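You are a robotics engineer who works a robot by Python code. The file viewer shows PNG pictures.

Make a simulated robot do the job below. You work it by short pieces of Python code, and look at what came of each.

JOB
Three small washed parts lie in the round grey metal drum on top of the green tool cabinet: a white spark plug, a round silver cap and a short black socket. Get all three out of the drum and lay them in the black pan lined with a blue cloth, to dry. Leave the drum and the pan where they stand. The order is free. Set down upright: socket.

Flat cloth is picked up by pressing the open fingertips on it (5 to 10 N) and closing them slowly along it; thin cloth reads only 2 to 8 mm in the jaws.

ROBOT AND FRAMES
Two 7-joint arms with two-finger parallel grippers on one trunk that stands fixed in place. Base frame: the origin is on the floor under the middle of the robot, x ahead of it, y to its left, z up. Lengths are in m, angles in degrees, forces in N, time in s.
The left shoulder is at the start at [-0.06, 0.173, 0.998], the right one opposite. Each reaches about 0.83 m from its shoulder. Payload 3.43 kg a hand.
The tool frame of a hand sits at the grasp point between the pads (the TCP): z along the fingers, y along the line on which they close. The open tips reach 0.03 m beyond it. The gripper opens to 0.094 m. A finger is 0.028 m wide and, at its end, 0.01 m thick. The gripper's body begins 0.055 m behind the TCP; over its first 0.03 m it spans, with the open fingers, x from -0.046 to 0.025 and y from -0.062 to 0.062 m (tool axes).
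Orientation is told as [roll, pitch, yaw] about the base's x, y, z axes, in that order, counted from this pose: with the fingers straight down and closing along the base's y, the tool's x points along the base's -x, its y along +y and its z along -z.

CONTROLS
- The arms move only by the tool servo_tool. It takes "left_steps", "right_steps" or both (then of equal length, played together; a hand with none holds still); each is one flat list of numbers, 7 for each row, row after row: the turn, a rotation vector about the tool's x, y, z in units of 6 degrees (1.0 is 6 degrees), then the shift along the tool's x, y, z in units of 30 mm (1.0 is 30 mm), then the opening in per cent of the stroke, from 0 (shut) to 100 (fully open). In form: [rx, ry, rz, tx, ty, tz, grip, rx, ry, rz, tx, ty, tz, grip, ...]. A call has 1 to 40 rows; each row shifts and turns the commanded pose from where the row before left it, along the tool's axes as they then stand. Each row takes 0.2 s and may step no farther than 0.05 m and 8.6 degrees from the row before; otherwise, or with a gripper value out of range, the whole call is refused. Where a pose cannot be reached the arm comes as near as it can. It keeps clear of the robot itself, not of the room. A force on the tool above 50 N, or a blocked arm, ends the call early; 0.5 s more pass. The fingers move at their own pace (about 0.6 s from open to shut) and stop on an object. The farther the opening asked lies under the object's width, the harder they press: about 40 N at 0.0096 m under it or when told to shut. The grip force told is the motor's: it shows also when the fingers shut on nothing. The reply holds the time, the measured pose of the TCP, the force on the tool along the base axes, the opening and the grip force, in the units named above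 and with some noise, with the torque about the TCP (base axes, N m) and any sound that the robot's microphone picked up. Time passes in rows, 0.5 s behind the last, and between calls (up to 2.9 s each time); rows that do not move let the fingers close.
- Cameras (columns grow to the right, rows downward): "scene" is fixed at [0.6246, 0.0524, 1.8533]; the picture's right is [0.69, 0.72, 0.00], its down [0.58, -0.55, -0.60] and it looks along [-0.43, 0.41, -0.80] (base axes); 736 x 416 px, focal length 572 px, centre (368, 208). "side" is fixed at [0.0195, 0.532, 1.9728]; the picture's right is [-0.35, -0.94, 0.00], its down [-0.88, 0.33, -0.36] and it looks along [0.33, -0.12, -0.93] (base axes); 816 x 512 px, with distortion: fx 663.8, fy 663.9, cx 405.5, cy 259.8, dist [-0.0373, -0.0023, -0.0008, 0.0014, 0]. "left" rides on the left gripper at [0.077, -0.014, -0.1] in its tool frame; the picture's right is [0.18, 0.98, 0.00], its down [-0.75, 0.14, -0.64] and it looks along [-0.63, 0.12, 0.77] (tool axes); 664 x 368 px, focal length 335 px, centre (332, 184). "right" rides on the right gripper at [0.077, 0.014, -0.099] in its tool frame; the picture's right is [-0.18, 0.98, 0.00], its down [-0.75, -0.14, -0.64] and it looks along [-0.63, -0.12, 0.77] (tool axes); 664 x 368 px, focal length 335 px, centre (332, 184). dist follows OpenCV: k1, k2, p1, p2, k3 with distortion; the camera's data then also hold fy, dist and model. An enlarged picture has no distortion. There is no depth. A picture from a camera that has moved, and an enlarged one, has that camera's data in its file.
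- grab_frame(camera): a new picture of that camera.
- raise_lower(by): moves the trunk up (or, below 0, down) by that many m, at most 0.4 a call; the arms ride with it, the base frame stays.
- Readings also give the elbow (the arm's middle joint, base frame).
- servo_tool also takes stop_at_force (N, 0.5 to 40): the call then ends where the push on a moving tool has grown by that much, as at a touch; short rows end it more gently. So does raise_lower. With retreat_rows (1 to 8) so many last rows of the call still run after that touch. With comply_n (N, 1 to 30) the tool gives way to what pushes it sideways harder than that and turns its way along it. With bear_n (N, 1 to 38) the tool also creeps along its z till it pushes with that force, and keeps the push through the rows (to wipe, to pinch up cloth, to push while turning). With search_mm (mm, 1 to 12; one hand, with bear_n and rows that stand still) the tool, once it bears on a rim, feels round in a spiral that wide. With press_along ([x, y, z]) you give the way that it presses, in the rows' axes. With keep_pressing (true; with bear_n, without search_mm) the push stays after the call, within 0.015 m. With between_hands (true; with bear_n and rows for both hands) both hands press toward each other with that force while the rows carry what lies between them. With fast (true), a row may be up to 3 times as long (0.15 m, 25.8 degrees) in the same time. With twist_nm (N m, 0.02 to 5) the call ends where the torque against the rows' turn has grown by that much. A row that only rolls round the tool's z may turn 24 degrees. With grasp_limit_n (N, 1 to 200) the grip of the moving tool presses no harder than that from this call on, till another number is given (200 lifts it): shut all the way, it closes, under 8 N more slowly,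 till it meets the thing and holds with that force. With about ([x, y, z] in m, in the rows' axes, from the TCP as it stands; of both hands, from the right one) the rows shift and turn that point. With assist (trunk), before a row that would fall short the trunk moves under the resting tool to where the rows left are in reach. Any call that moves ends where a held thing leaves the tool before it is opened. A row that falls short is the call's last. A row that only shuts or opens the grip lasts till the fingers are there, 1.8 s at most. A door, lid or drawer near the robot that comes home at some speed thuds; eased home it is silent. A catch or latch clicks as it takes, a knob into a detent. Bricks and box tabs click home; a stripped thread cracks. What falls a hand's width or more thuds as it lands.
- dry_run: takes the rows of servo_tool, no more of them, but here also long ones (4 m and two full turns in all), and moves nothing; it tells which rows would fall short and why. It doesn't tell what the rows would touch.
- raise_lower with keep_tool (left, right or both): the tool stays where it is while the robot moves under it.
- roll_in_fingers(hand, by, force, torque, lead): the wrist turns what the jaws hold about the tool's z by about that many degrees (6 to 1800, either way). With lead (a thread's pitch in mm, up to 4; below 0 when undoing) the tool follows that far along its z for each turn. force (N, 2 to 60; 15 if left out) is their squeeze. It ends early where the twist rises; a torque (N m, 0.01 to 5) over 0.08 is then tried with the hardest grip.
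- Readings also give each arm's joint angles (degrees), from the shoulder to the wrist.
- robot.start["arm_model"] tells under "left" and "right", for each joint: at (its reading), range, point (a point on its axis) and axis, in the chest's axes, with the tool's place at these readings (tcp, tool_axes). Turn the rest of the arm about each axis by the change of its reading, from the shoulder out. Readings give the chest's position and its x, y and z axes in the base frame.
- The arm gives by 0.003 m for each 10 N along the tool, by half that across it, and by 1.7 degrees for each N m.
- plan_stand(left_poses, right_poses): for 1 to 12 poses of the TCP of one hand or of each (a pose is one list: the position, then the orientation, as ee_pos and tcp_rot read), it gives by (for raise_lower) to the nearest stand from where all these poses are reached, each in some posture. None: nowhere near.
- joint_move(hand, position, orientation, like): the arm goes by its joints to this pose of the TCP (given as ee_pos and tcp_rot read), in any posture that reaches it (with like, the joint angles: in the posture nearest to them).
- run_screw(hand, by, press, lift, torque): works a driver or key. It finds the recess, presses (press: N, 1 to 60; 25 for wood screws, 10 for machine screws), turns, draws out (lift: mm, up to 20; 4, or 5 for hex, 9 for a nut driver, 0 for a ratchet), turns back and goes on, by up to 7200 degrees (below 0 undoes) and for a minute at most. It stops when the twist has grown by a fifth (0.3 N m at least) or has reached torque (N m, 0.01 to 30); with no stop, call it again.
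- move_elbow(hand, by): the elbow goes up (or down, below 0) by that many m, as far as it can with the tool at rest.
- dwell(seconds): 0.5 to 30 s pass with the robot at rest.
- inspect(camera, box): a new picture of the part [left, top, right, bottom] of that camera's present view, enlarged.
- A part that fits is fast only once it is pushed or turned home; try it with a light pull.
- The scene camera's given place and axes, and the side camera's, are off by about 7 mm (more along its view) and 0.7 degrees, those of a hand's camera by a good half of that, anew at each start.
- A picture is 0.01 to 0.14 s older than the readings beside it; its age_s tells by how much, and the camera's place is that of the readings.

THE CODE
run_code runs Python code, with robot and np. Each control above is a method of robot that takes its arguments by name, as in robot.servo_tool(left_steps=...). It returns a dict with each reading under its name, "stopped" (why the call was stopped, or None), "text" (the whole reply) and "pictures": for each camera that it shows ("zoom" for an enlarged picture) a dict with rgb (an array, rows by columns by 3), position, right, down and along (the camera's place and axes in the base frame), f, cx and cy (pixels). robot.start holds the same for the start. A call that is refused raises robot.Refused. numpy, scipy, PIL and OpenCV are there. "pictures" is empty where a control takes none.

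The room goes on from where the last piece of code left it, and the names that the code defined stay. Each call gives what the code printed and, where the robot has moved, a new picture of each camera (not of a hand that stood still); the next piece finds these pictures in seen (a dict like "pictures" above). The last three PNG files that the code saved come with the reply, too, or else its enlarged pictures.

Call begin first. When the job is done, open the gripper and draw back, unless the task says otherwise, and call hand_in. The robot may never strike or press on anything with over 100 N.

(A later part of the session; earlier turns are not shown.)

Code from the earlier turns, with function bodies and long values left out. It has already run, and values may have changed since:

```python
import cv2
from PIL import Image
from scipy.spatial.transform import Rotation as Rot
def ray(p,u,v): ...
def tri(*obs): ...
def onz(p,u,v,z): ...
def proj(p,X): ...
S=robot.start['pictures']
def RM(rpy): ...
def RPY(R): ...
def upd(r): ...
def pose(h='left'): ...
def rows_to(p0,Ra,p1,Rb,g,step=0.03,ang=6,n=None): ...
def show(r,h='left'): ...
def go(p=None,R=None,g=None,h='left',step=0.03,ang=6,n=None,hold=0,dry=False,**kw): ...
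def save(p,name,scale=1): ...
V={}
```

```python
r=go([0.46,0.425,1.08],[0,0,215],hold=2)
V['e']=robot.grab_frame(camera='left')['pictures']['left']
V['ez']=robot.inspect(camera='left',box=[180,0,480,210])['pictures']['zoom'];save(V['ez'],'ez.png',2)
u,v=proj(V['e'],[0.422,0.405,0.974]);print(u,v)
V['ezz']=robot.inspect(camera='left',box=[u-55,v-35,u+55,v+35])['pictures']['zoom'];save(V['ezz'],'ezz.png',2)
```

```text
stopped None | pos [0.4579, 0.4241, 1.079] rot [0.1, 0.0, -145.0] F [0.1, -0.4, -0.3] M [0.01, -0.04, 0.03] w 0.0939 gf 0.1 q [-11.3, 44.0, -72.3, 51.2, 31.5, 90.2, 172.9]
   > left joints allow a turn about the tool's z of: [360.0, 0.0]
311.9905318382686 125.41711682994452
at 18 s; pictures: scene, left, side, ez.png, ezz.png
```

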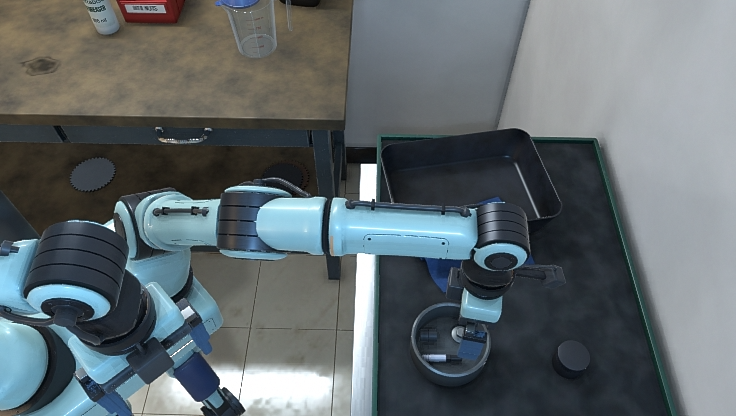

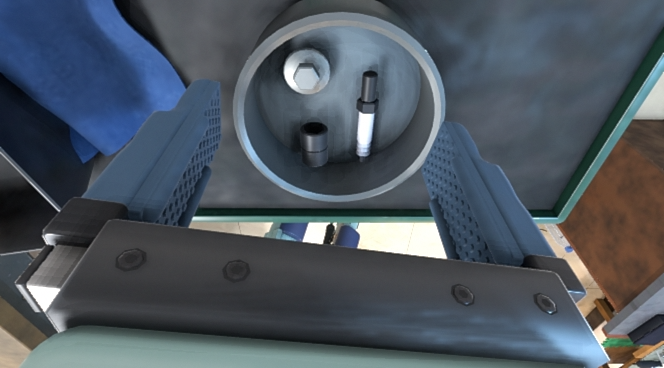

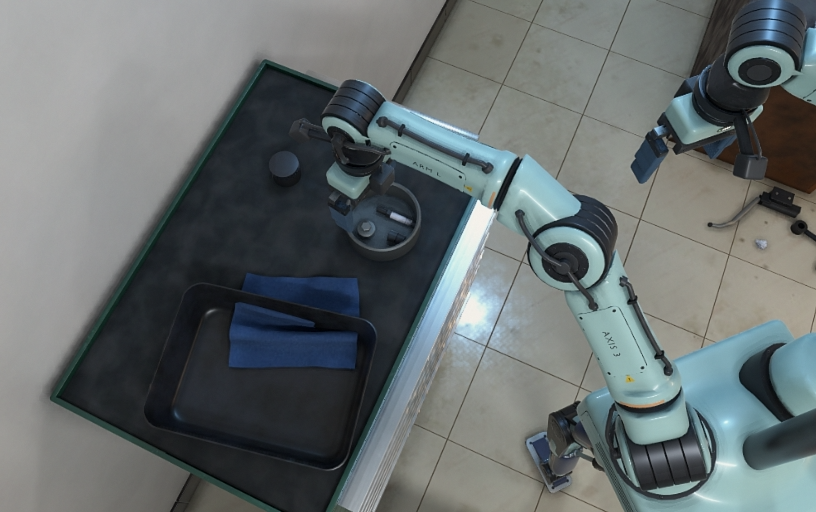

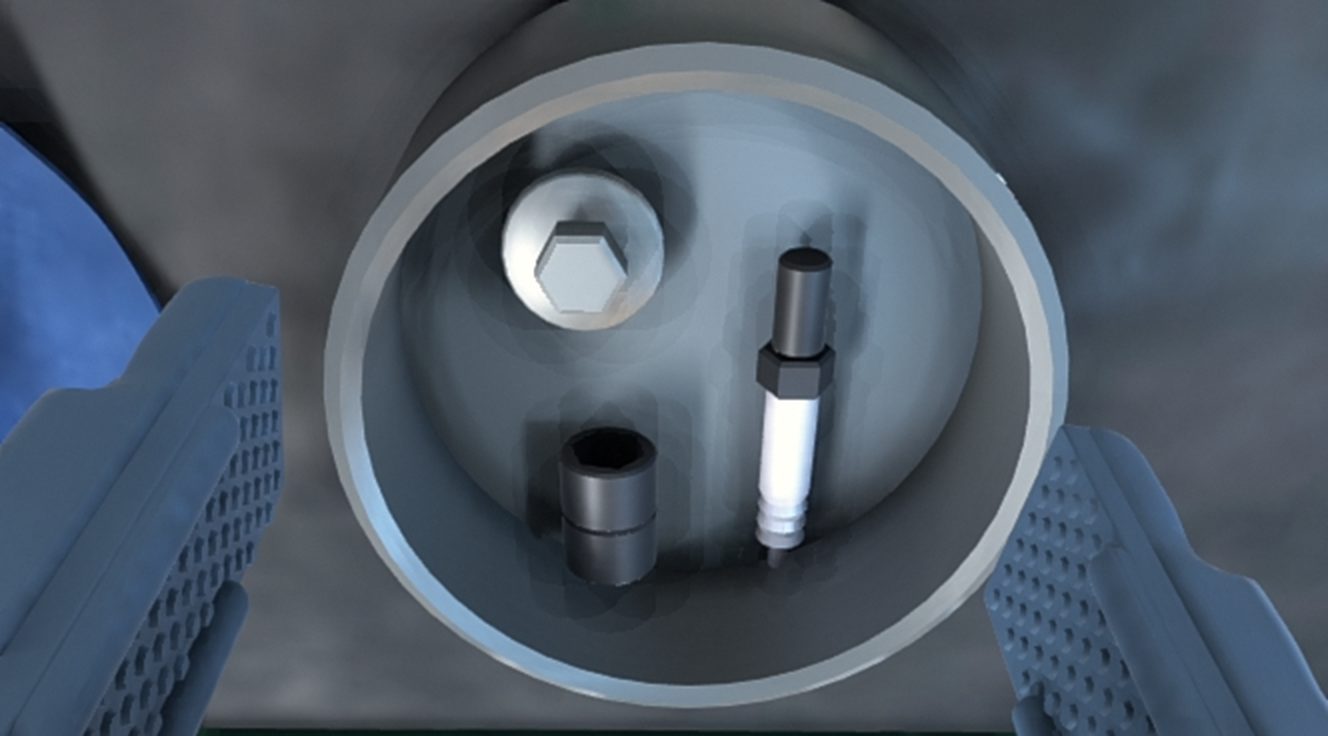

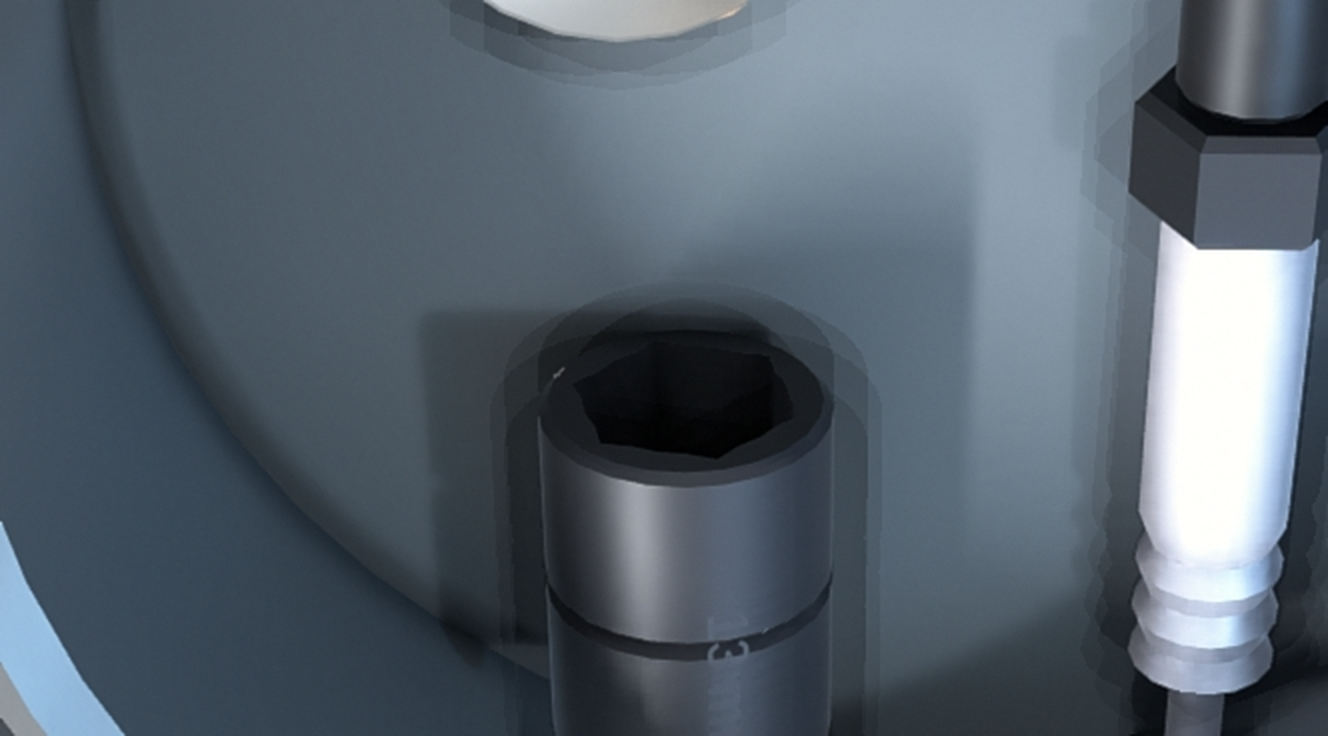

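```python
r=go([0.42,0.42,1.11],[0,0,130],hold=0)
r=go([0.38,0.48,1.13],[0,0,60],hold=2)
from scipy.optimize import least_squares
obs={'cap':{'a':(677,187),'bz':(616,546),'cz':(660,314),'dz':(511,420),'ez':(581,277)},
'pend':{'cz':(625,467),'dz':(543,202),'ez':(805,259)},
'phex':{'bz':(449,426),'cz':(518,464),'dz':(656,238),'ez':(795,381)},
'shex':{'cz':(452,276),'dz':(709,415),'ez':(608,452)},
'sdrv':{'cz':(308,254),'dz':(834,434)},
'pterm':{'cz':(292,408),'dz':(905,262)}}
rim={'bz':[(510,228),(840,480),(550,732),(283,305),(241,580)],
'cz':[(510,84),(874,410),(560,700),(195,270),(253,568)],
'dz':[(620,8),(981,345),(630,661),(268,290)],
'ez':[(705,42),(325,385),(700,707),(1068,370)],
'a':[(439,100),(820,110),(635,305)]}
def corr(p,x):
    B=np.c_[p['right'],p['down'],p['along']]
    q=dict(p);q['position']=p['position']+B@x[:3]
    B2=B@Rot.from_rotvec(x[3:6]).as_matrix()
    q['right'],q['down'],q['along']=B2.T
    return q
names=list(obs)
def res(x):
    out=list(x[:3]/0.004)+list(x[3:6]/np.radians(0.4))
    for i,n in enumerate(names):
        for k,(u,v) in obs[n].items():
            p=corr(V[k],x);o,d=ray(p,u/2,v/2);e=x[10+3*i:13+3*i]-o
            out+=list((e-d*(e@d))/0.0005)
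    for k,pts in rim.items():
        p=corr(V[k],x)
        for u,v in pts:
            o,d=ray(p,u/2,v/2);X=o+d*(x[8]-o[2])/d[2]
            out.append((np.hypot(*(X[:2]-x[6:8]))-x[9])/0.0005)
    return np.array(out)
x0=np.r_[np.zeros(6),0.447,0.405,1.0,0.06,np.tile([0.44,0.41,0.97],len(names))]
s=least_squares(res,x0);CX=s.x[:6]
print('cam',CX[:3].round(4),np.degrees(CX[3:]).round(2),'rms',np.sqrt(np.mean(s.fun**2)))
print('rim',s.x[6:10].round(4))
P={n:s.x[10+3*i:13+3*i] for i,n in enumerate(names)}
C=s.x[6:8];U=np.array([1,1])/2**.5;W=np.array([-1,1])/2**.5
for n in P: print(n,P[n].round(4),'uv',round((P[n][:2]-C)@U,4),round((P[n][:2]-C)@W,4))
cov=np.linalg.inv(s.jac.T@s.jac);print(np.sqrt(np.diag(cov))[6:13].round(4))
def cam(p): return corr(p,CX)
d=cam(V['dz'])
def width(p,a,b,z): return np.linalg.norm(onz(p,a[0]/2,a[1]/2,z)-onz(p,b[0]/2,b[1]/2,z))
e=cam(V['ez'])
print('sock dia',width(e,(560,460),(657,460),P['shex'][2]),'cap dia',width(e,(503,248),(664,248),P['cap'][2]-0.008),'caphex',width(e,(536,274),(627,274),P['cap'][2]),'plug',width(e,(763,430),(816,430),P['pend'][2]),width(e,(757,365),(835,365),P['pend'][2]))
print('inner rim', [np.hypot(*(onz(e,u/2,v/2,s.x[8])[:2]-C)) for u,v in [(341,385),(705,71),(1050,370)]])
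for z in (0.955,0.96,0.965): print(z,'floor', [np.hypot(*(onz(d,u/2,v/2,z)[:2]-C)).round(4) for u,v in [(346,245),(635,532),(907,280)]])
```

```text
stopped None | pos [0.4215, 0.4202, 1.1113] rot [0.0, 0.1, 130.0] F [-0.2, -0.3, 0.1] M [-0.01, 0.0, 0.04] w 0.0939 gf 0.1 q [-15.9, 31.0, -61.1, 60.5, 14.0, 86.3, 92.9]
   > left joints allow a turn about the tool's z of: [280.0, -100.0]
stopped None | pos [0.3789, 0.4784, 1.1313] rot [0.0, -0.3, 59.8] F [0.0, 0.3, -0.9] M [-0.01, 0.03, 0.0] w 0.0939 gf 0.0 q [-2.1, 23.6, -46.6, 57.7, 4.4, 88.7, 20.1]
   > left joints allow a turn about the tool's z of: [200.0, -170.0]
cam [-0.001   0.0021  0.0036] [-0.11  0.36  0.01] rms 0.7578892655827972
rim [0.446  0.4032 1.0065 0.0604]
cap [0.4457 0.4308 0.9855] uv 0.0193 0.0197
pend [0.4729 0.4027 0.975 ] uv 0.0187 -0.0194
phex [0.4577 0.3881 0.9809] uv -0.0024 -0.019
shex [0.4207 0.4007 0.9767] uv -0.0196 0.0162
sdrv [0.4027 0.3821 0.9763] uv -0.0455 0.0157
pterm [0.4248 0.3539 0.9716] uv -0.0498 -0.0199
[0.0002 0.0002 0.0041 0.0003 0.0003 0.0003 0.0042]
sock dia 0.019093978108293743 cap dia 0.027863237428554486 caphex 0.01534568343215772 plug 0.010324727599312246 0.01456708618770416
inner rim [np.float64(0.0579838858764113), np.float64(0.056316799754835827), np.float64(0.05723154345206033)]
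0.955 floor [np.float64(0.0569), np.float64(0.0627), np.float64(0.0571)]
0.96 floor [np.float64(0.0559), np.float64(0.0593), np.float64(0.056)]
0.965 floor [np.float64(0.0549), np.float64(0.0557), np.float64(0.055)]
at 25 s; pictures: scene, left, side
```

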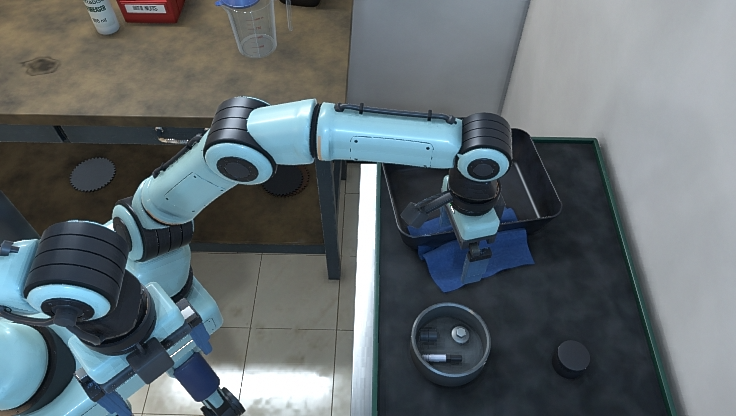

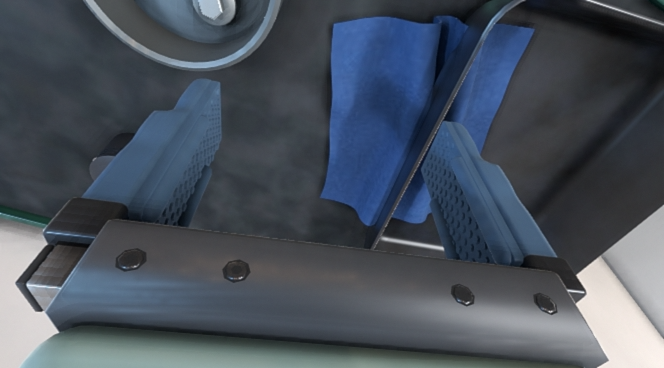

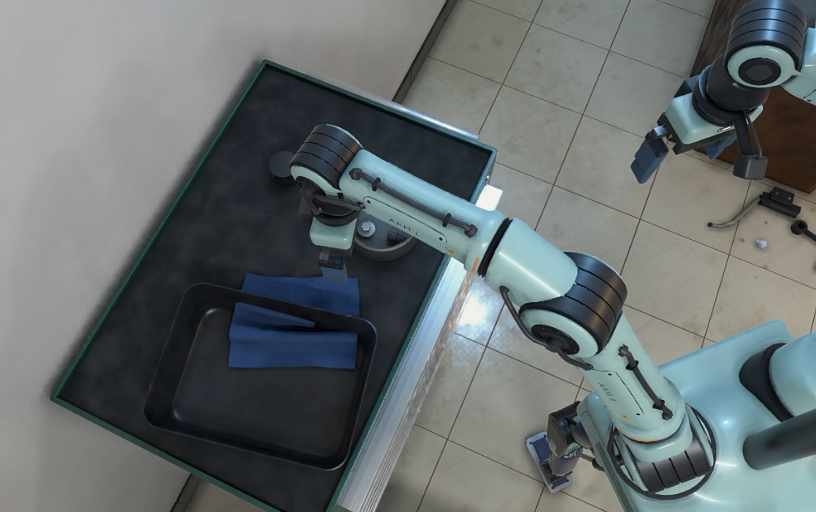

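```python
r=go([0.23,0.56,1.16],[0,0,60],hold=2)
V['p1']=robot.grab_frame(camera='left')['pictures']['left'];save(V['p1'],'p1.png',2)
r=go([0.19,0.63,1.13],[0,0,10],hold=2)
V['p2']=robot.grab_frame(camera='left')['pictures']['left'];save(V['p2'],'p2.png',2)
```

```text
stopped None | pos [0.2306, 0.5616, 1.16] rot [0.1, 0.2, 59.9] F [1.2, 1.1, 1.3] M [0.0, 0.01, -0.04] w 0.0939 gf 0.0 q [5.6, 8.7, -51.1, 66.4, -0.9, 89.2, 3.9]
   > left joints allow a turn about the tool's z of: [180.0, -200.0]
stopped None | pos [0.1886, 0.6289, 1.1292] rot [-0.1, 0.0, 10.4] F [-0.5, 0.1, -0.5] M [-0.02, 0.03, -0.03] w 0.0939 gf 0.1 q [28.9, 16.5, -45.5, 58.8, 9.6, 88.8, -60.0]
   > left joints allow a turn about the tool's z of: [110.0, -250.0]
at 29 s; pictures: scene, left, side, p1.png, p2.png
```

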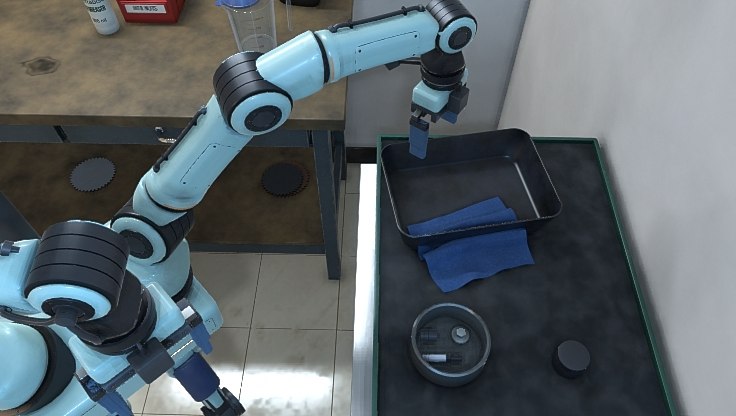

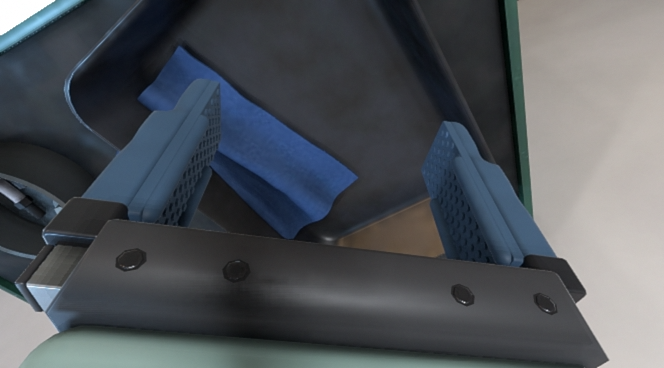

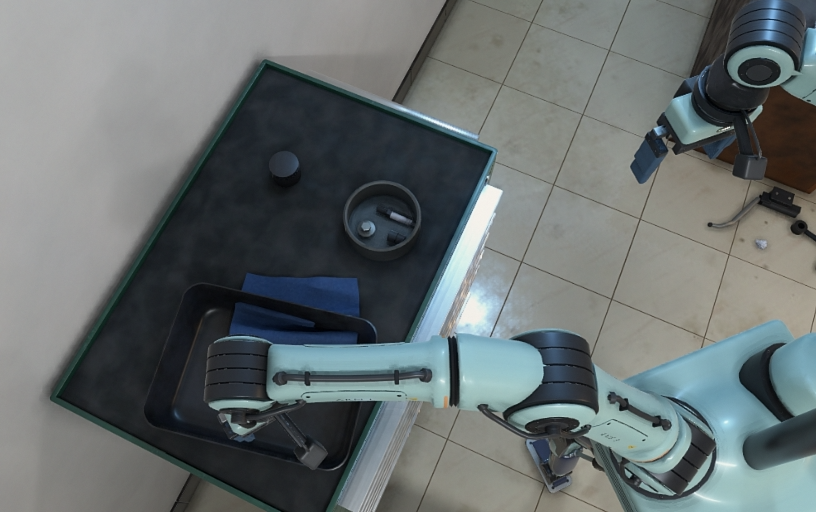

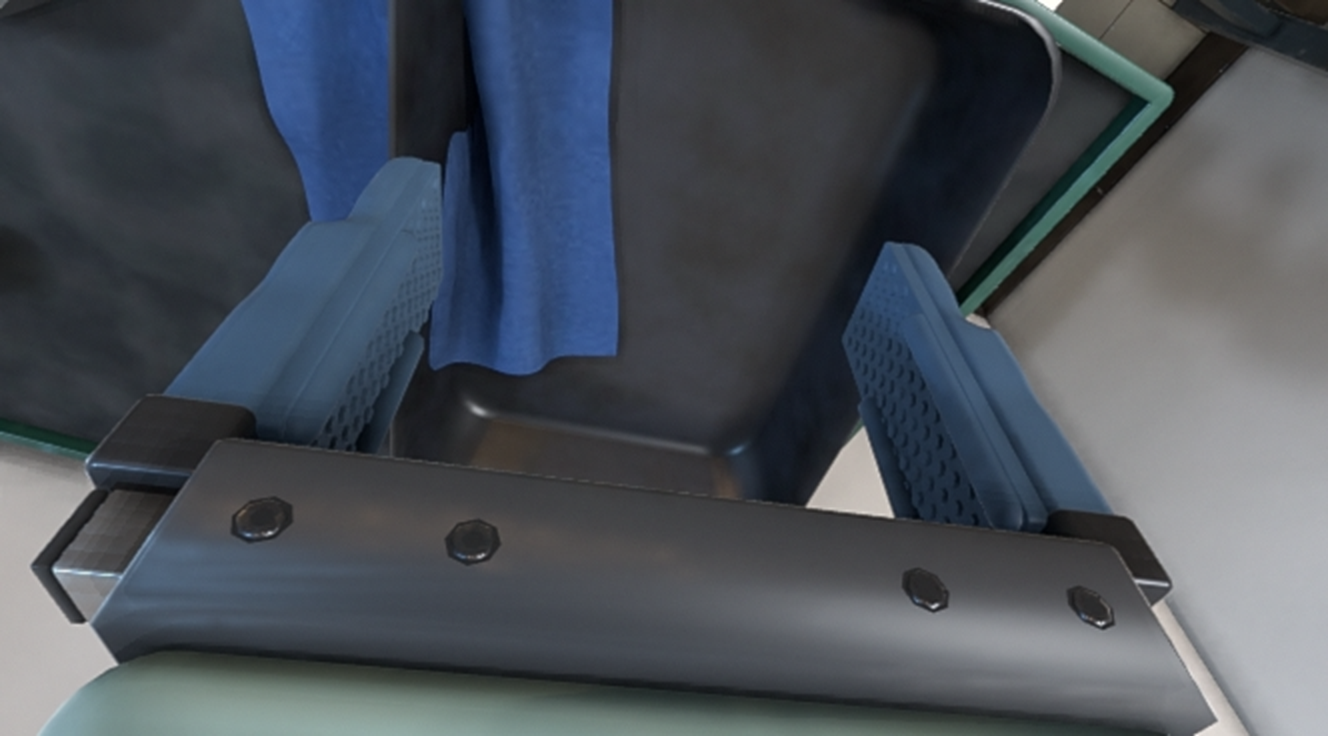

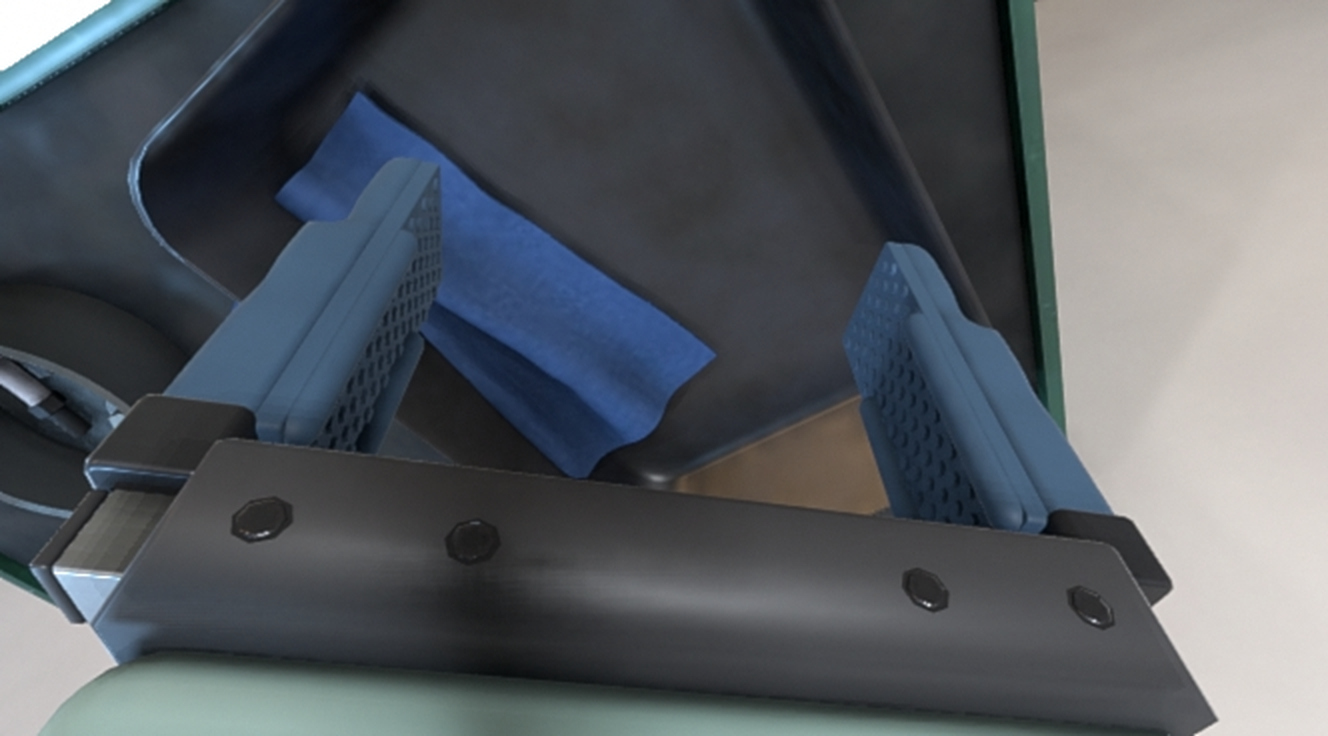

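```python
sc,sd=S['scene'],S['side']
for n,a,b in [('NL',(384,148),(340,466)),('FL',(523,130),(148,421)),('FR',(560,212),(194,286)),('NR',(406,238),(373,324))]:
    print(n,tri((sc,*a),(sd,*b)))
p1,p2=cam(V['p1']),cam(V['p2'])
print('cloth far corner',tri((p1,617/2,355/2),(p2,716/2,355/2)))
print('cloth far ridge',tri((p1,527/2,375/2),(p2,647/2,436/2)))
print('cloth far wall',tri((p1,432/2,366/2),(p2,582/2,477/2)))
print('cloth near corner',onz(p2,360/2,92/2,0.97),onz(p2,277/2,198/2,0.97))
zp=robot.inspect(camera='side',box=[130,250,400,490])['pictures']['zoom']
for z in(0.966,): print('floor corners',[onz(zp,u,v,z) for u,v in [(292,130),(220,355),(545,435),(610,185)]])
# finger tip corners in the tool frame (pad planes y=+-0.047)
pp,RR=pose();pc=cam(V['p2'])
for (u,v),y in [((440,165),-0.047),((440,277),-0.047),((889,243),0.047),((843,340),0.047),((415,232),-0.047),((910,315),0.047),((860,402),0.047),((421,335),-0.047)]:
    o,d=ray(pc,u/2,v/2);o=RR.T@(o-pp);d=RR.T@d
    print((u,v),(o+d*(y-o[1])/d[1]).round(4))
```

```text
NL (array([0.1044, 0.5945, 1.0417]), [0.0001, 0.0001])
FL (array([0.2564, 0.8296, 1.0357]), [0.0024, 0.0024])
FR (array([0.4262, 0.7177, 1.0337]), [0.0006, 0.0006])
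NR (array([0.2757, 0.4832, 1.0317]), [0.0036, 0.0036])
cloth far corner (array([0.3052, 0.7022, 0.9694]), [0.0003, 0.0003])
cloth far ridge (array([0.3453, 0.6808, 0.9953]), [0.0004, 0.0004])
cloth far wall (array([0.3892, 0.6604, 0.993 ]), [0.0001, 0.0001])
cloth near corner [0.237  0.5266 0.97  ] [0.2934 0.4985 0.97  ]
floor corners [array([0.4059, 0.72  , 0.966 ]), array([0.2624, 0.8095, 0.966 ]), array([0.1297, 0.6107, 0.966 ]), array([0.2821, 0.5101, 0.966 ])]
(440, 165) [ 0.0111 -0.047   0.028 ]
(440, 277) [-0.0137 -0.047   0.0257]
(889, 243) [0.0106 0.047  0.0289]
(843, 340) [-0.0167  0.047   0.0296]
(415, 232) [ 0.0063 -0.047   0.0096]
(910, 315) [0.0068 0.047  0.0076]
(860, 402) [-0.0182  0.047   0.0093]
(421, 335) [-0.0175 -0.047   0.01  ]
at 29 s; pictures: 053_zoom.png
```

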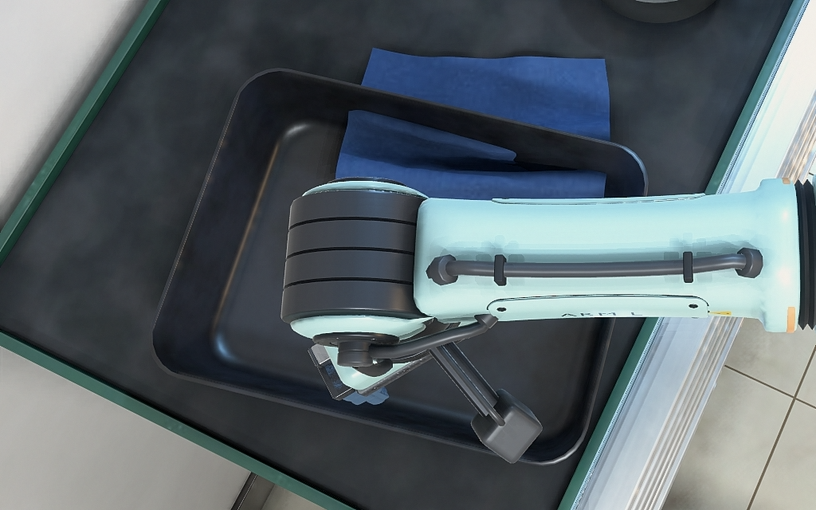

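```python
r=go([0.24,0.63,1.08],[0,0,60],g=0,hold=1)
r=go([0.24,0.63,1.015],[0,0,60],hold=2,step=0.015)
r=go([0.24,0.63,0.985],[0,0,60],step=0.002,stop_at_force=2.5)
r=upd(robot.dwell(seconds=0.6));show(r)
```

```text
stopped None | pos [0.2404, 0.63, 1.0801] rot [0.0, 0.1, 60.0] F [0.7, -0.5, 0.0] M [0.03, 0.02, -0.03] w 0.0002 gf 27.4 q [23.2, 25.7, -54.2, 58.4, 18.3, 84.7, -9.9]
   > left joints allow a turn about the tool's z of: [170.0, -200.0]
stopped None | pos [0.2393, 0.6315, 1.0151] rot [0.2, -0.2, 59.9] F [1.1, -0.1, 0.9] M [-0.02, 0.01, 0.02] w 0.0002 gf 27.5 q [23.0, 27.4, -52.8, 68.6, 19.1, 73.0, -11.6]
   > left joints allow a turn about the tool's z of: [170.0, -200.0]
stopped stopped in row 13 (left hand): the force on the tool changed by as much as was asked; the commanded pose now lies on the row's line, as far along as the tool got | pos [0.2389, 0.6289, 0.9932] rot [0.2, -0.2, 59.9] F [0.3, 0.1, 0.2] M [-0.01, 0.02, 0.0] w 0.0002 gf 27.4 q [23.2, 28.2, -52.1, 71.5, 19.6, 69.6, -12.0]
   > left joints allow a turn about the tool's z of: [170.0, -200.0]
   > stopped in row 13 (left hand): the force on the tool changed by as much as was asked; the commanded pose now lies on the row's line, as far along as the tool got
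stopped None | pos [0.239, 0.6289, 0.9932] rot [0.3, -0.2, 59.9] F [0.1, -0.5, -0.3] M [0.0, 0.02, 0.05] w 0.0002 gf 27.7 q [23.1, 28.2, -52.1, 71.6, 19.5, 69.5, -12.0]
at 36 s; pictures: scene, left, side
```

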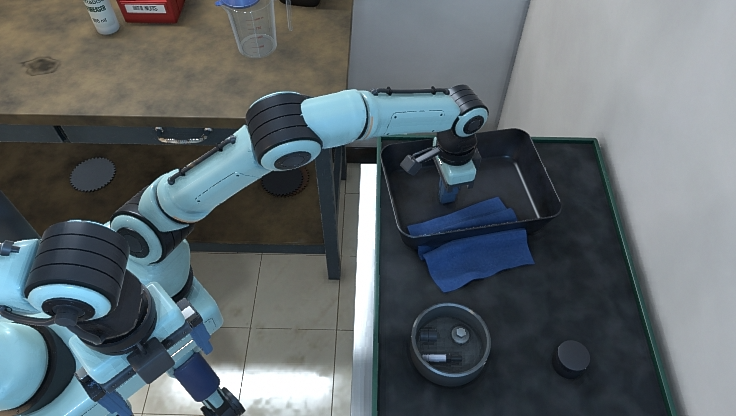

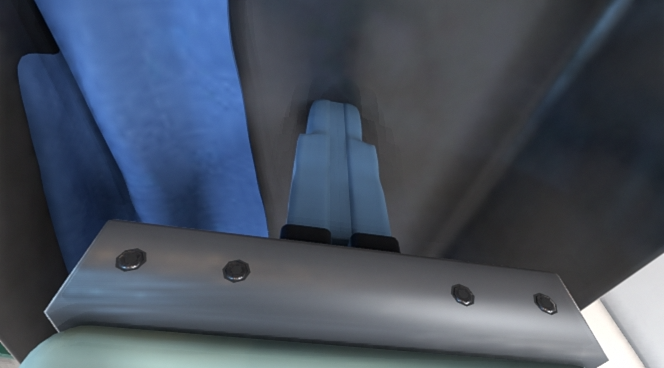

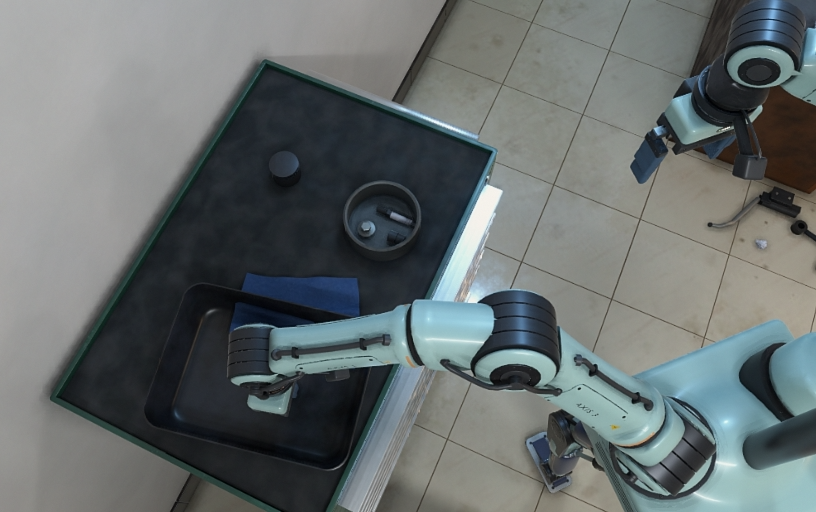

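```python
V['p3']=seen['left']
r=go([0.24,0.63,1.035],[0,0,69],step=0.015)
r=go([0.287,0.60,1.035],[0,0,69],step=0.015,hold=1)
r=go([0.287,0.60,0.99],[0,0,69],step=0.002,stop_at_force=2.0)
r=upd(robot.dwell(seconds=0.6));show(r)
```

```text
stopped None | pos [0.2416, 0.6301, 1.0354] rot [0.0, 0.1, 69.3] F [0.0, 0.4, 0.5] M [0.0, -0.01, 0.02] w 0.0002 gf 27.1 q [22.5, 27.1, -54.3, 65.5, 19.5, 77.2, -2.0]
   > left joints allow a turn about the tool's z of: [180.0, -190.0]
stopped None | pos [0.2878, 0.6003, 1.0353] rot [-0.1, -0.2, 68.9] F [-0.2, -0.7, -0.3] M [-0.03, 0.02, -0.01] w 0.0002 gf 27.7 q [15.6, 27.7, -54.0, 66.2, 17.5, 76.0, 4.6]
   > left joints allow a turn about the tool's z of: [190.0, -190.0]
stopped stopped in row 22 (left hand): the force on the tool changed by as much as was asked; the commanded pose now lies on the row's line, as far along as the tool got | pos [0.2861, 0.5997, 0.9959] rot [0.0, 0.2, 68.8] F [-0.8, -0.4, 0.9] M [0.0, -0.03, 0.0] w 0.0002 gf 27.4 q [17.0, 29.8, -52.5, 70.3, 18.8, 70.7, 3.4]
   > left joints allow a turn about the tool's z of: [190.0, -190.0]
   > stopped in row 22 (left hand): the force on the tool changed by as much as was asked; the commanded pose now lies on the row's line, as far along as the tool got
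stopped None | pos [0.2861, 0.5998, 0.9958] rot [0.0, 0.3, 68.8] F [0.0, -1.0, 1.1] M [0.0, 0.01, -0.01] w 0.0002 gf 28.4 q [17.0, 29.8, -52.5, 70.3, 18.9, 70.6, 3.4]
at 44 s; pictures: scene, left, side
```

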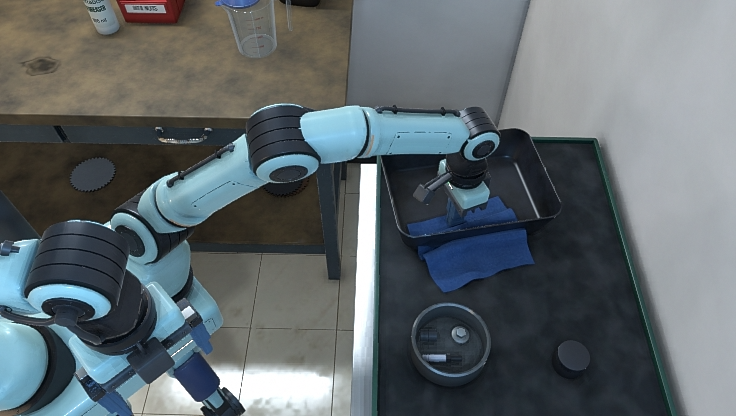

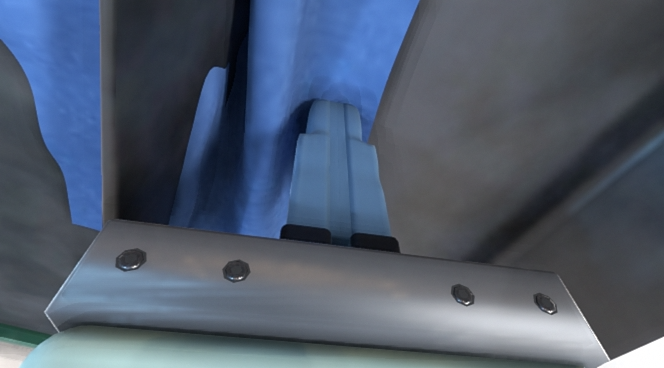

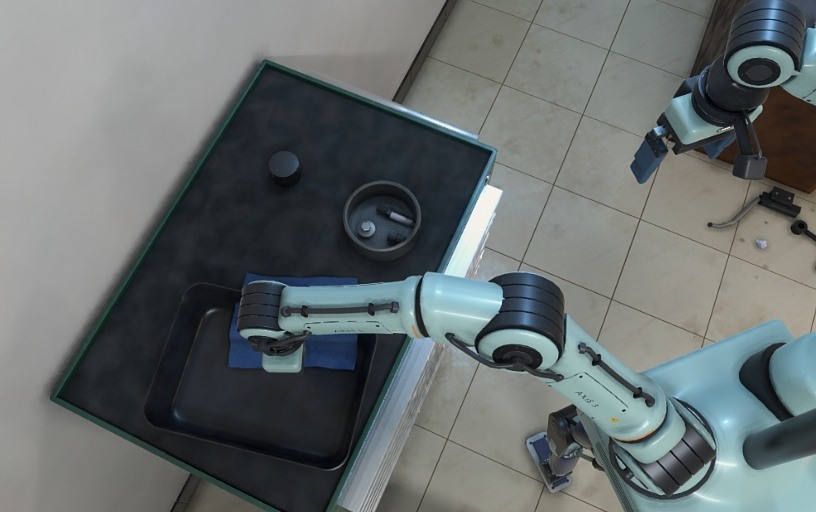

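```python
r=go([0.287,0.60,1.04],[0,0,69],step=0.015,hold=1)
V['p4']=robot.grab_frame(camera='left')['pictures']['left'];save(V['p4'],'p4.png',2)
r=go([0.287,0.60,1.10],[0,0,69],step=0.02)
r=go([0.4457,0.4285,1.10],[0,0,90],g=40)
r=go([0.4457,0.4285,1.05],[0,0,90],hold=2,step=0.015)
V['f']=robot.grab_frame(camera='left')['pictures']['left']
def overlay(p,name,pts=(),segs=(),scale=2):
    im=cv2.resize(np.ascontiguousarray(p['rgb']).astype(np.uint8),None,fx=scale,fy=scale,interpolation=cv2.INTER_CUBIC)
    for X in pts:
        u,v=proj(p,X)*scale;cv2.circle(im,(int(u),int(v)),3,(255,0,0),-1)
    for a,b in segs:
        A=proj(p,a)*scale;B=proj(p,b)*scale;cv2.line(im,tuple(int(t) for t in A),tuple(int(t) for t in B),(255,255,0),1)
    Image.fromarray(im).save(name)
def foot(p,R,w,zt=0.03,th=0.011):
    segs=[]
    for s_ in(-1,1):
        c=[p+R@np.array([x,s_*y,zt]) for x,y in[(-0.014,w/2),(0.014,w/2),(0.014,w/2+th),(-0.014,w/2+th)]]
        segs+=[(c[i],c[(i+1)%4]) for i in range(4)]
    return segs
pp,RR=pose()
overlay(cam(V['f']),'f.png',pts=list(P.values()),segs=foot(np.r_[pp[:2],1.0],RR,0.0376)+foot(pp,RR,0.0376))
```

```text
stopped None | pos [0.2872, 0.6003, 1.0392] rot [-0.2, -0.3, 68.8] F [-0.2, 0.1, -0.1] M [-0.02, -0.02, 0.0] w 0.0002 gf 27.5 q [16.0, 27.3, -53.3, 65.5, 16.9, 76.6, 5.0]
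   > left joints allow a turn about the tool's z of: [190.0, -190.0]
stopped None | pos [0.2878, 0.6, 1.1026] rot [-0.1, 0.2, 69.4] F [-0.7, -1.0, -0.7] M [0.04, -0.05, 0.01] w 0.0002 gf 27.2 q [17.8, 26.5, -53.1, 54.0, 16.3, 88.5, 7.1]
   > left joints allow a turn about the tool's z of: [190.0, -180.0]
stopped None | pos [0.4463, 0.4283, 1.0978] rot [0.4, -0.3, 89.6] F [0.2, -0.3, -0.4] M [0.01, -0.01, 0.02] w 0.0383 gf 0.1 q [-8.6, 35.9, -56.5, 52.2, 16.0, 88.9, 53.1]
   > left joints allow a turn about the tool's z of: [240.0, -130.0]
stopped None | pos [0.4449, 0.4281, 1.0499] rot [-0.1, 0.2, 90.1] F [0.0, 0.8, 0.7] M [-0.03, 0.0, 0.01] w 0.0383 gf 0.1 q [-9.6, 36.0, -55.8, 62.0, 16.3, 79.4, 52.4]
   > left joints allow a turn about the tool's z of: [240.0, -140.0]
at 50 s; pictures: scene, left, side, p4.png, f.png
```

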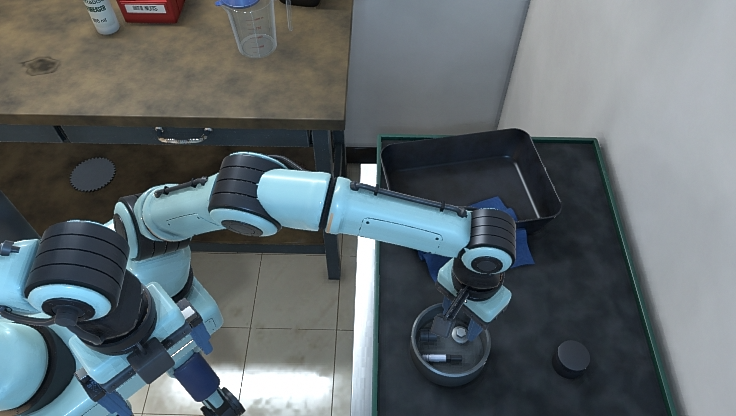

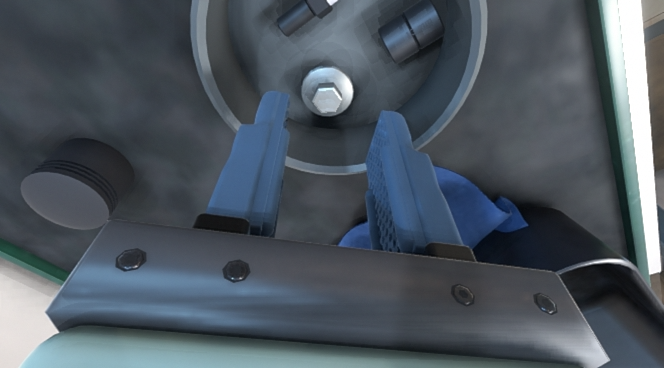

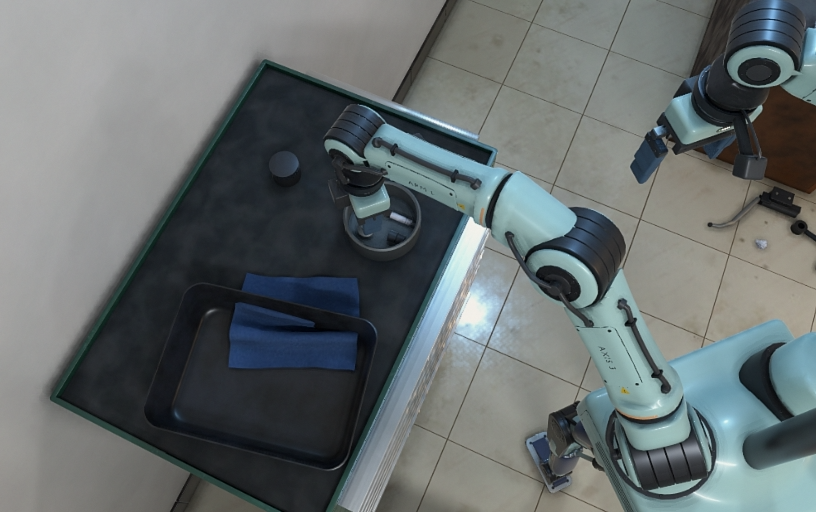

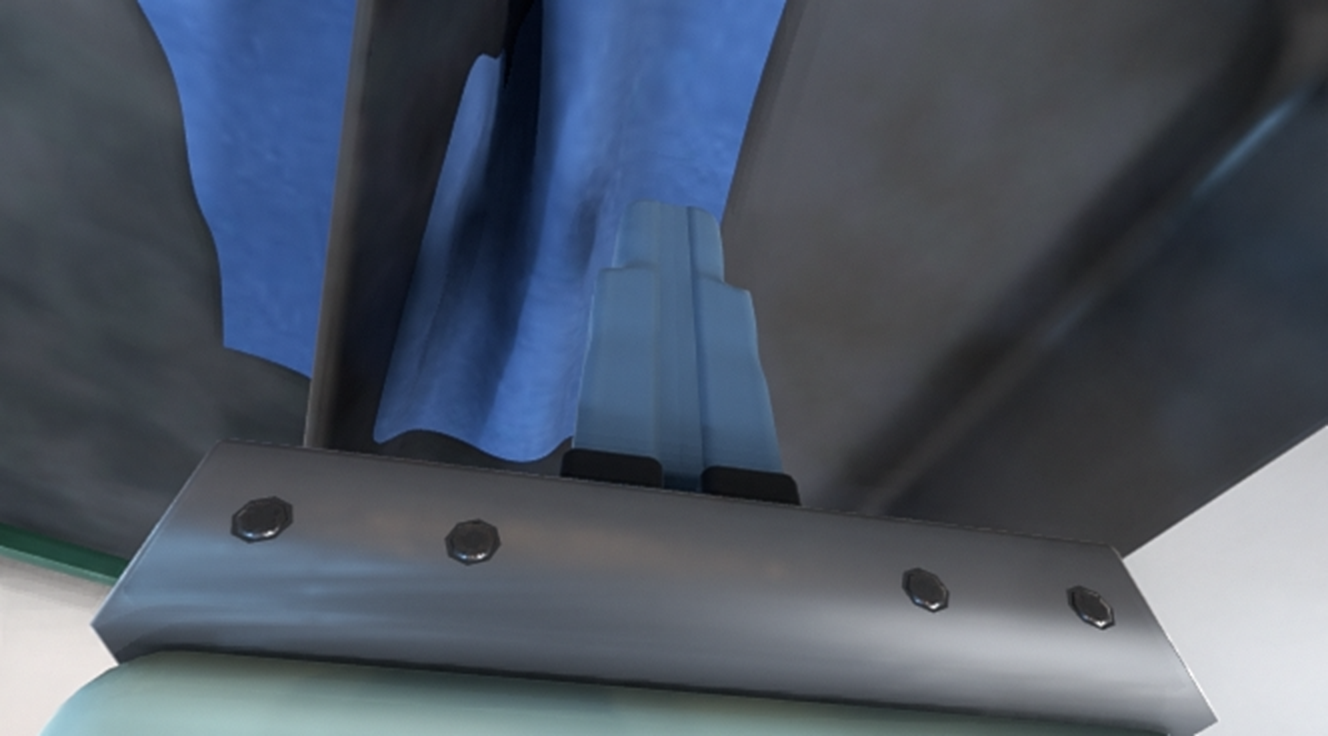

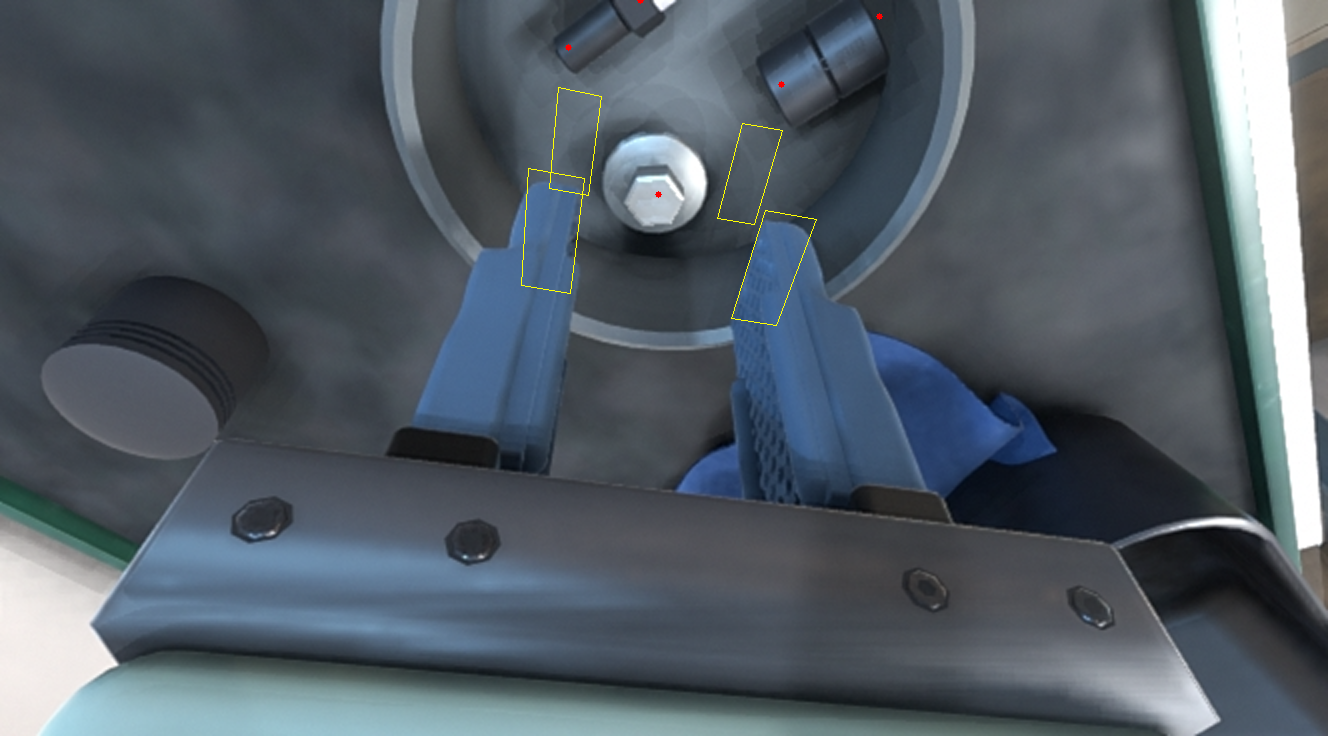

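```python
r=go([0.446,0.429,1.015],[0,0,90],step=0.004,stop_at_force=3)
r=go([0.446,0.429,0.99],[0,0,90],step=0.002,stop_at_force=2.5)
V['g']=robot.grab_frame(camera='left')['pictures']['left'];save(V['g'],'g.png',2)
```

```text
stopped None | pos [0.4454, 0.4289, 1.0146] rot [-0.1, 0.2, 90.1] F [0.2, -0.2, 0.0] M [-0.01, 0.01, 0.0] w 0.0383 gf 0.0 q [-8.7, 37.5, -54.7, 66.1, 17.1, 74.0, 51.5]
   > left joints allow a turn about the tool's z of: [240.0, -140.0]
stopped stopped in row 13 (left hand): the force on the tool changed by as much as was asked; the commanded pose now lies on the row's line, as far along as the tool got | pos [0.4441, 0.4287, 0.9957] rot [-0.1, 0.2, 90.1] F [0.4, 0.1, -0.3] M [-0.02, -0.02, -0.05] w 0.0383 gf 0.1 q [-8.2, 38.3, -54.0, 68.3, 17.5, 71.0, 51.0]
   > left joints allow a turn about the tool's z of: [250.0, -140.0]
   > stopped in row 13 (left hand): the force on the tool changed by as much as was asked; the commanded pose now lies on the row's line, as far along as the tool got
at 55 s; pictures: scene, left, side, g.png
```

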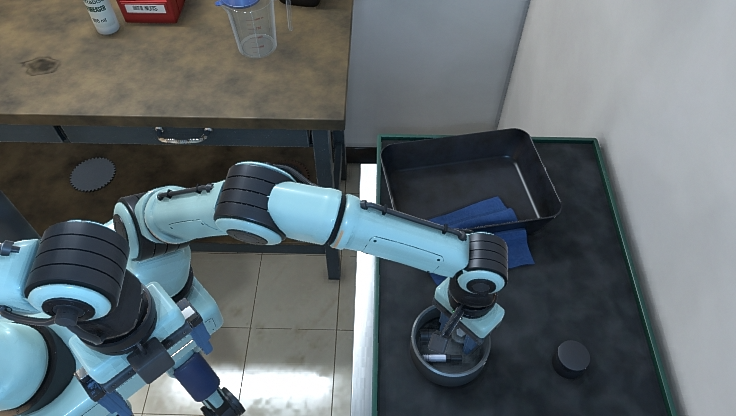

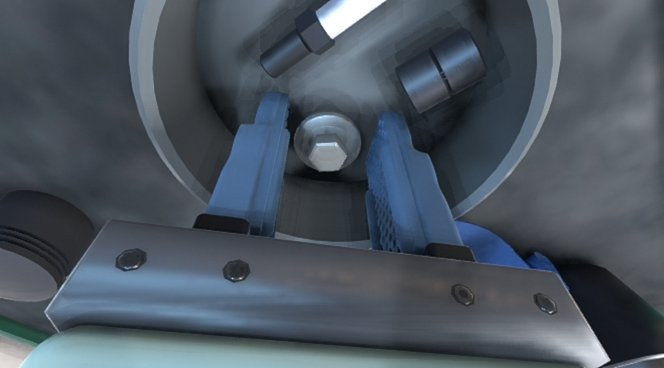

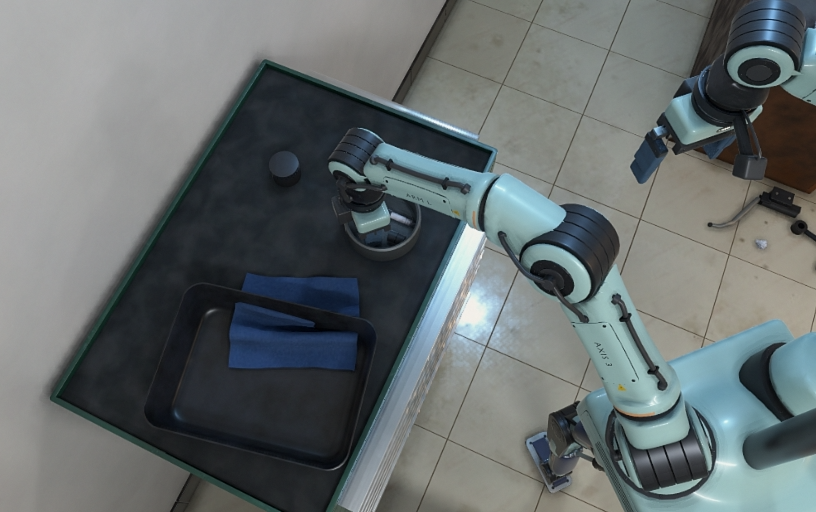

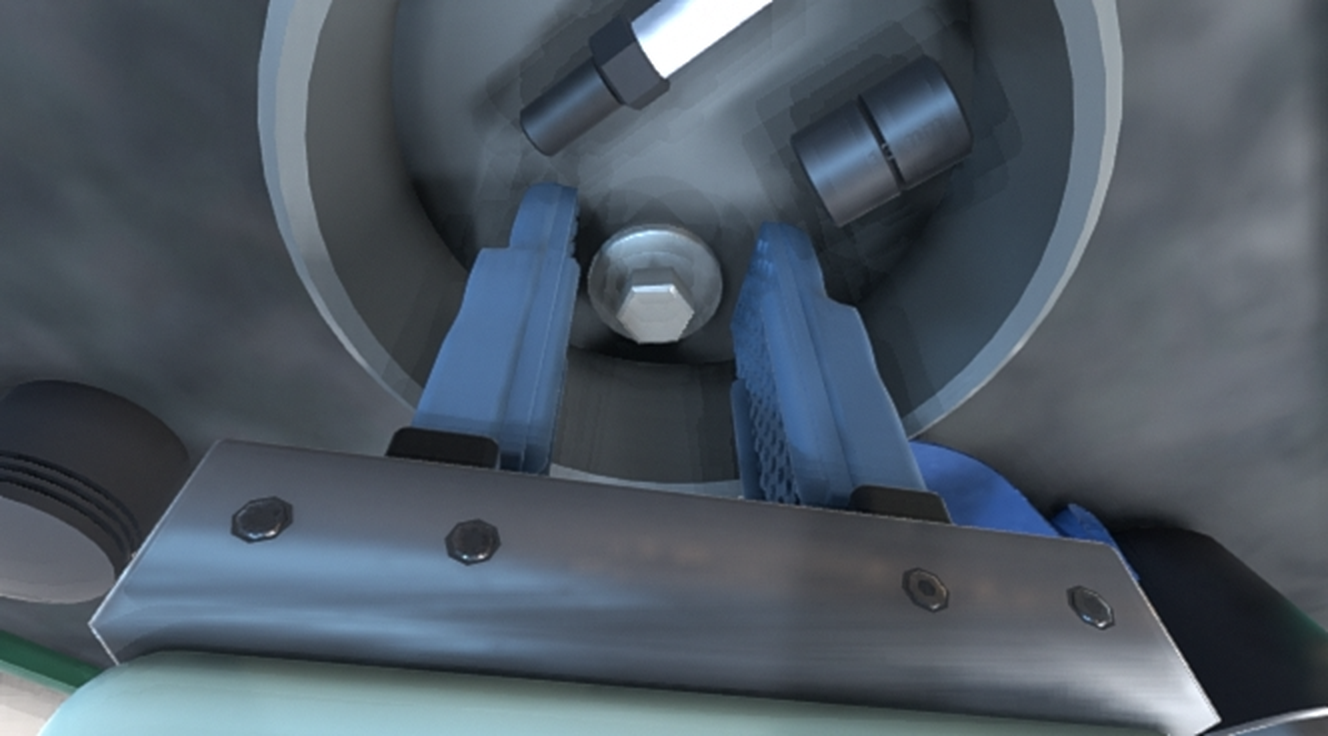

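```python
r=go([0.4455,0.429,0.9977],[0,0,90],hold=1)
r=go(g=0,hold=3,grasp_limit_n=15)
V['h']=robot.grab_frame(camera='left')['pictures']['left']
if r['left_grip_width']>0.02:
    r=go([0.4455,0.429,1.085],[0,0,90],step=0.01,hold=1)
```

```text
stopped None | pos [0.4455, 0.429, 0.997] rot [0.0, -0.5, 90.1] F [-0.3, -0.2, -0.2] M [-0.01, 0.01, -0.03] w 0.0383 gf 0.1 q [-8.4, 38.5, -54.3, 67.8, 17.2, 71.1, 51.4]
   > left joints allow a turn about the tool's z of: [250.0, -140.0]
stopped None | pos [0.4455, 0.4291, 0.9971] rot [0.0, -0.5, 90.1] F [0.1, 0.1, -1.4] M [0.0, 0.0, -0.03] w 0.0268 gf 12.5 q [-8.5, 38.5, -54.3, 67.8, 17.2, 71.1, 51.4]
   > left joints allow a turn about the tool's z of: [250.0, -140.0]
stopped None | pos [0.4465, 0.4281, 1.0854] rot [0.0, 0.3, 90.1] F [0.4, 0.6, 0.3] M [0.0, 0.01, 0.01] w 0.0268 gf 11.8 q [-7.6, 35.7, -54.5, 53.9, 15.5, 86.7, 53.7]
   > left joints allow a turn about the tool's z of: [240.0, -130.0]
at 60 s; pictures: scene, left, side
```

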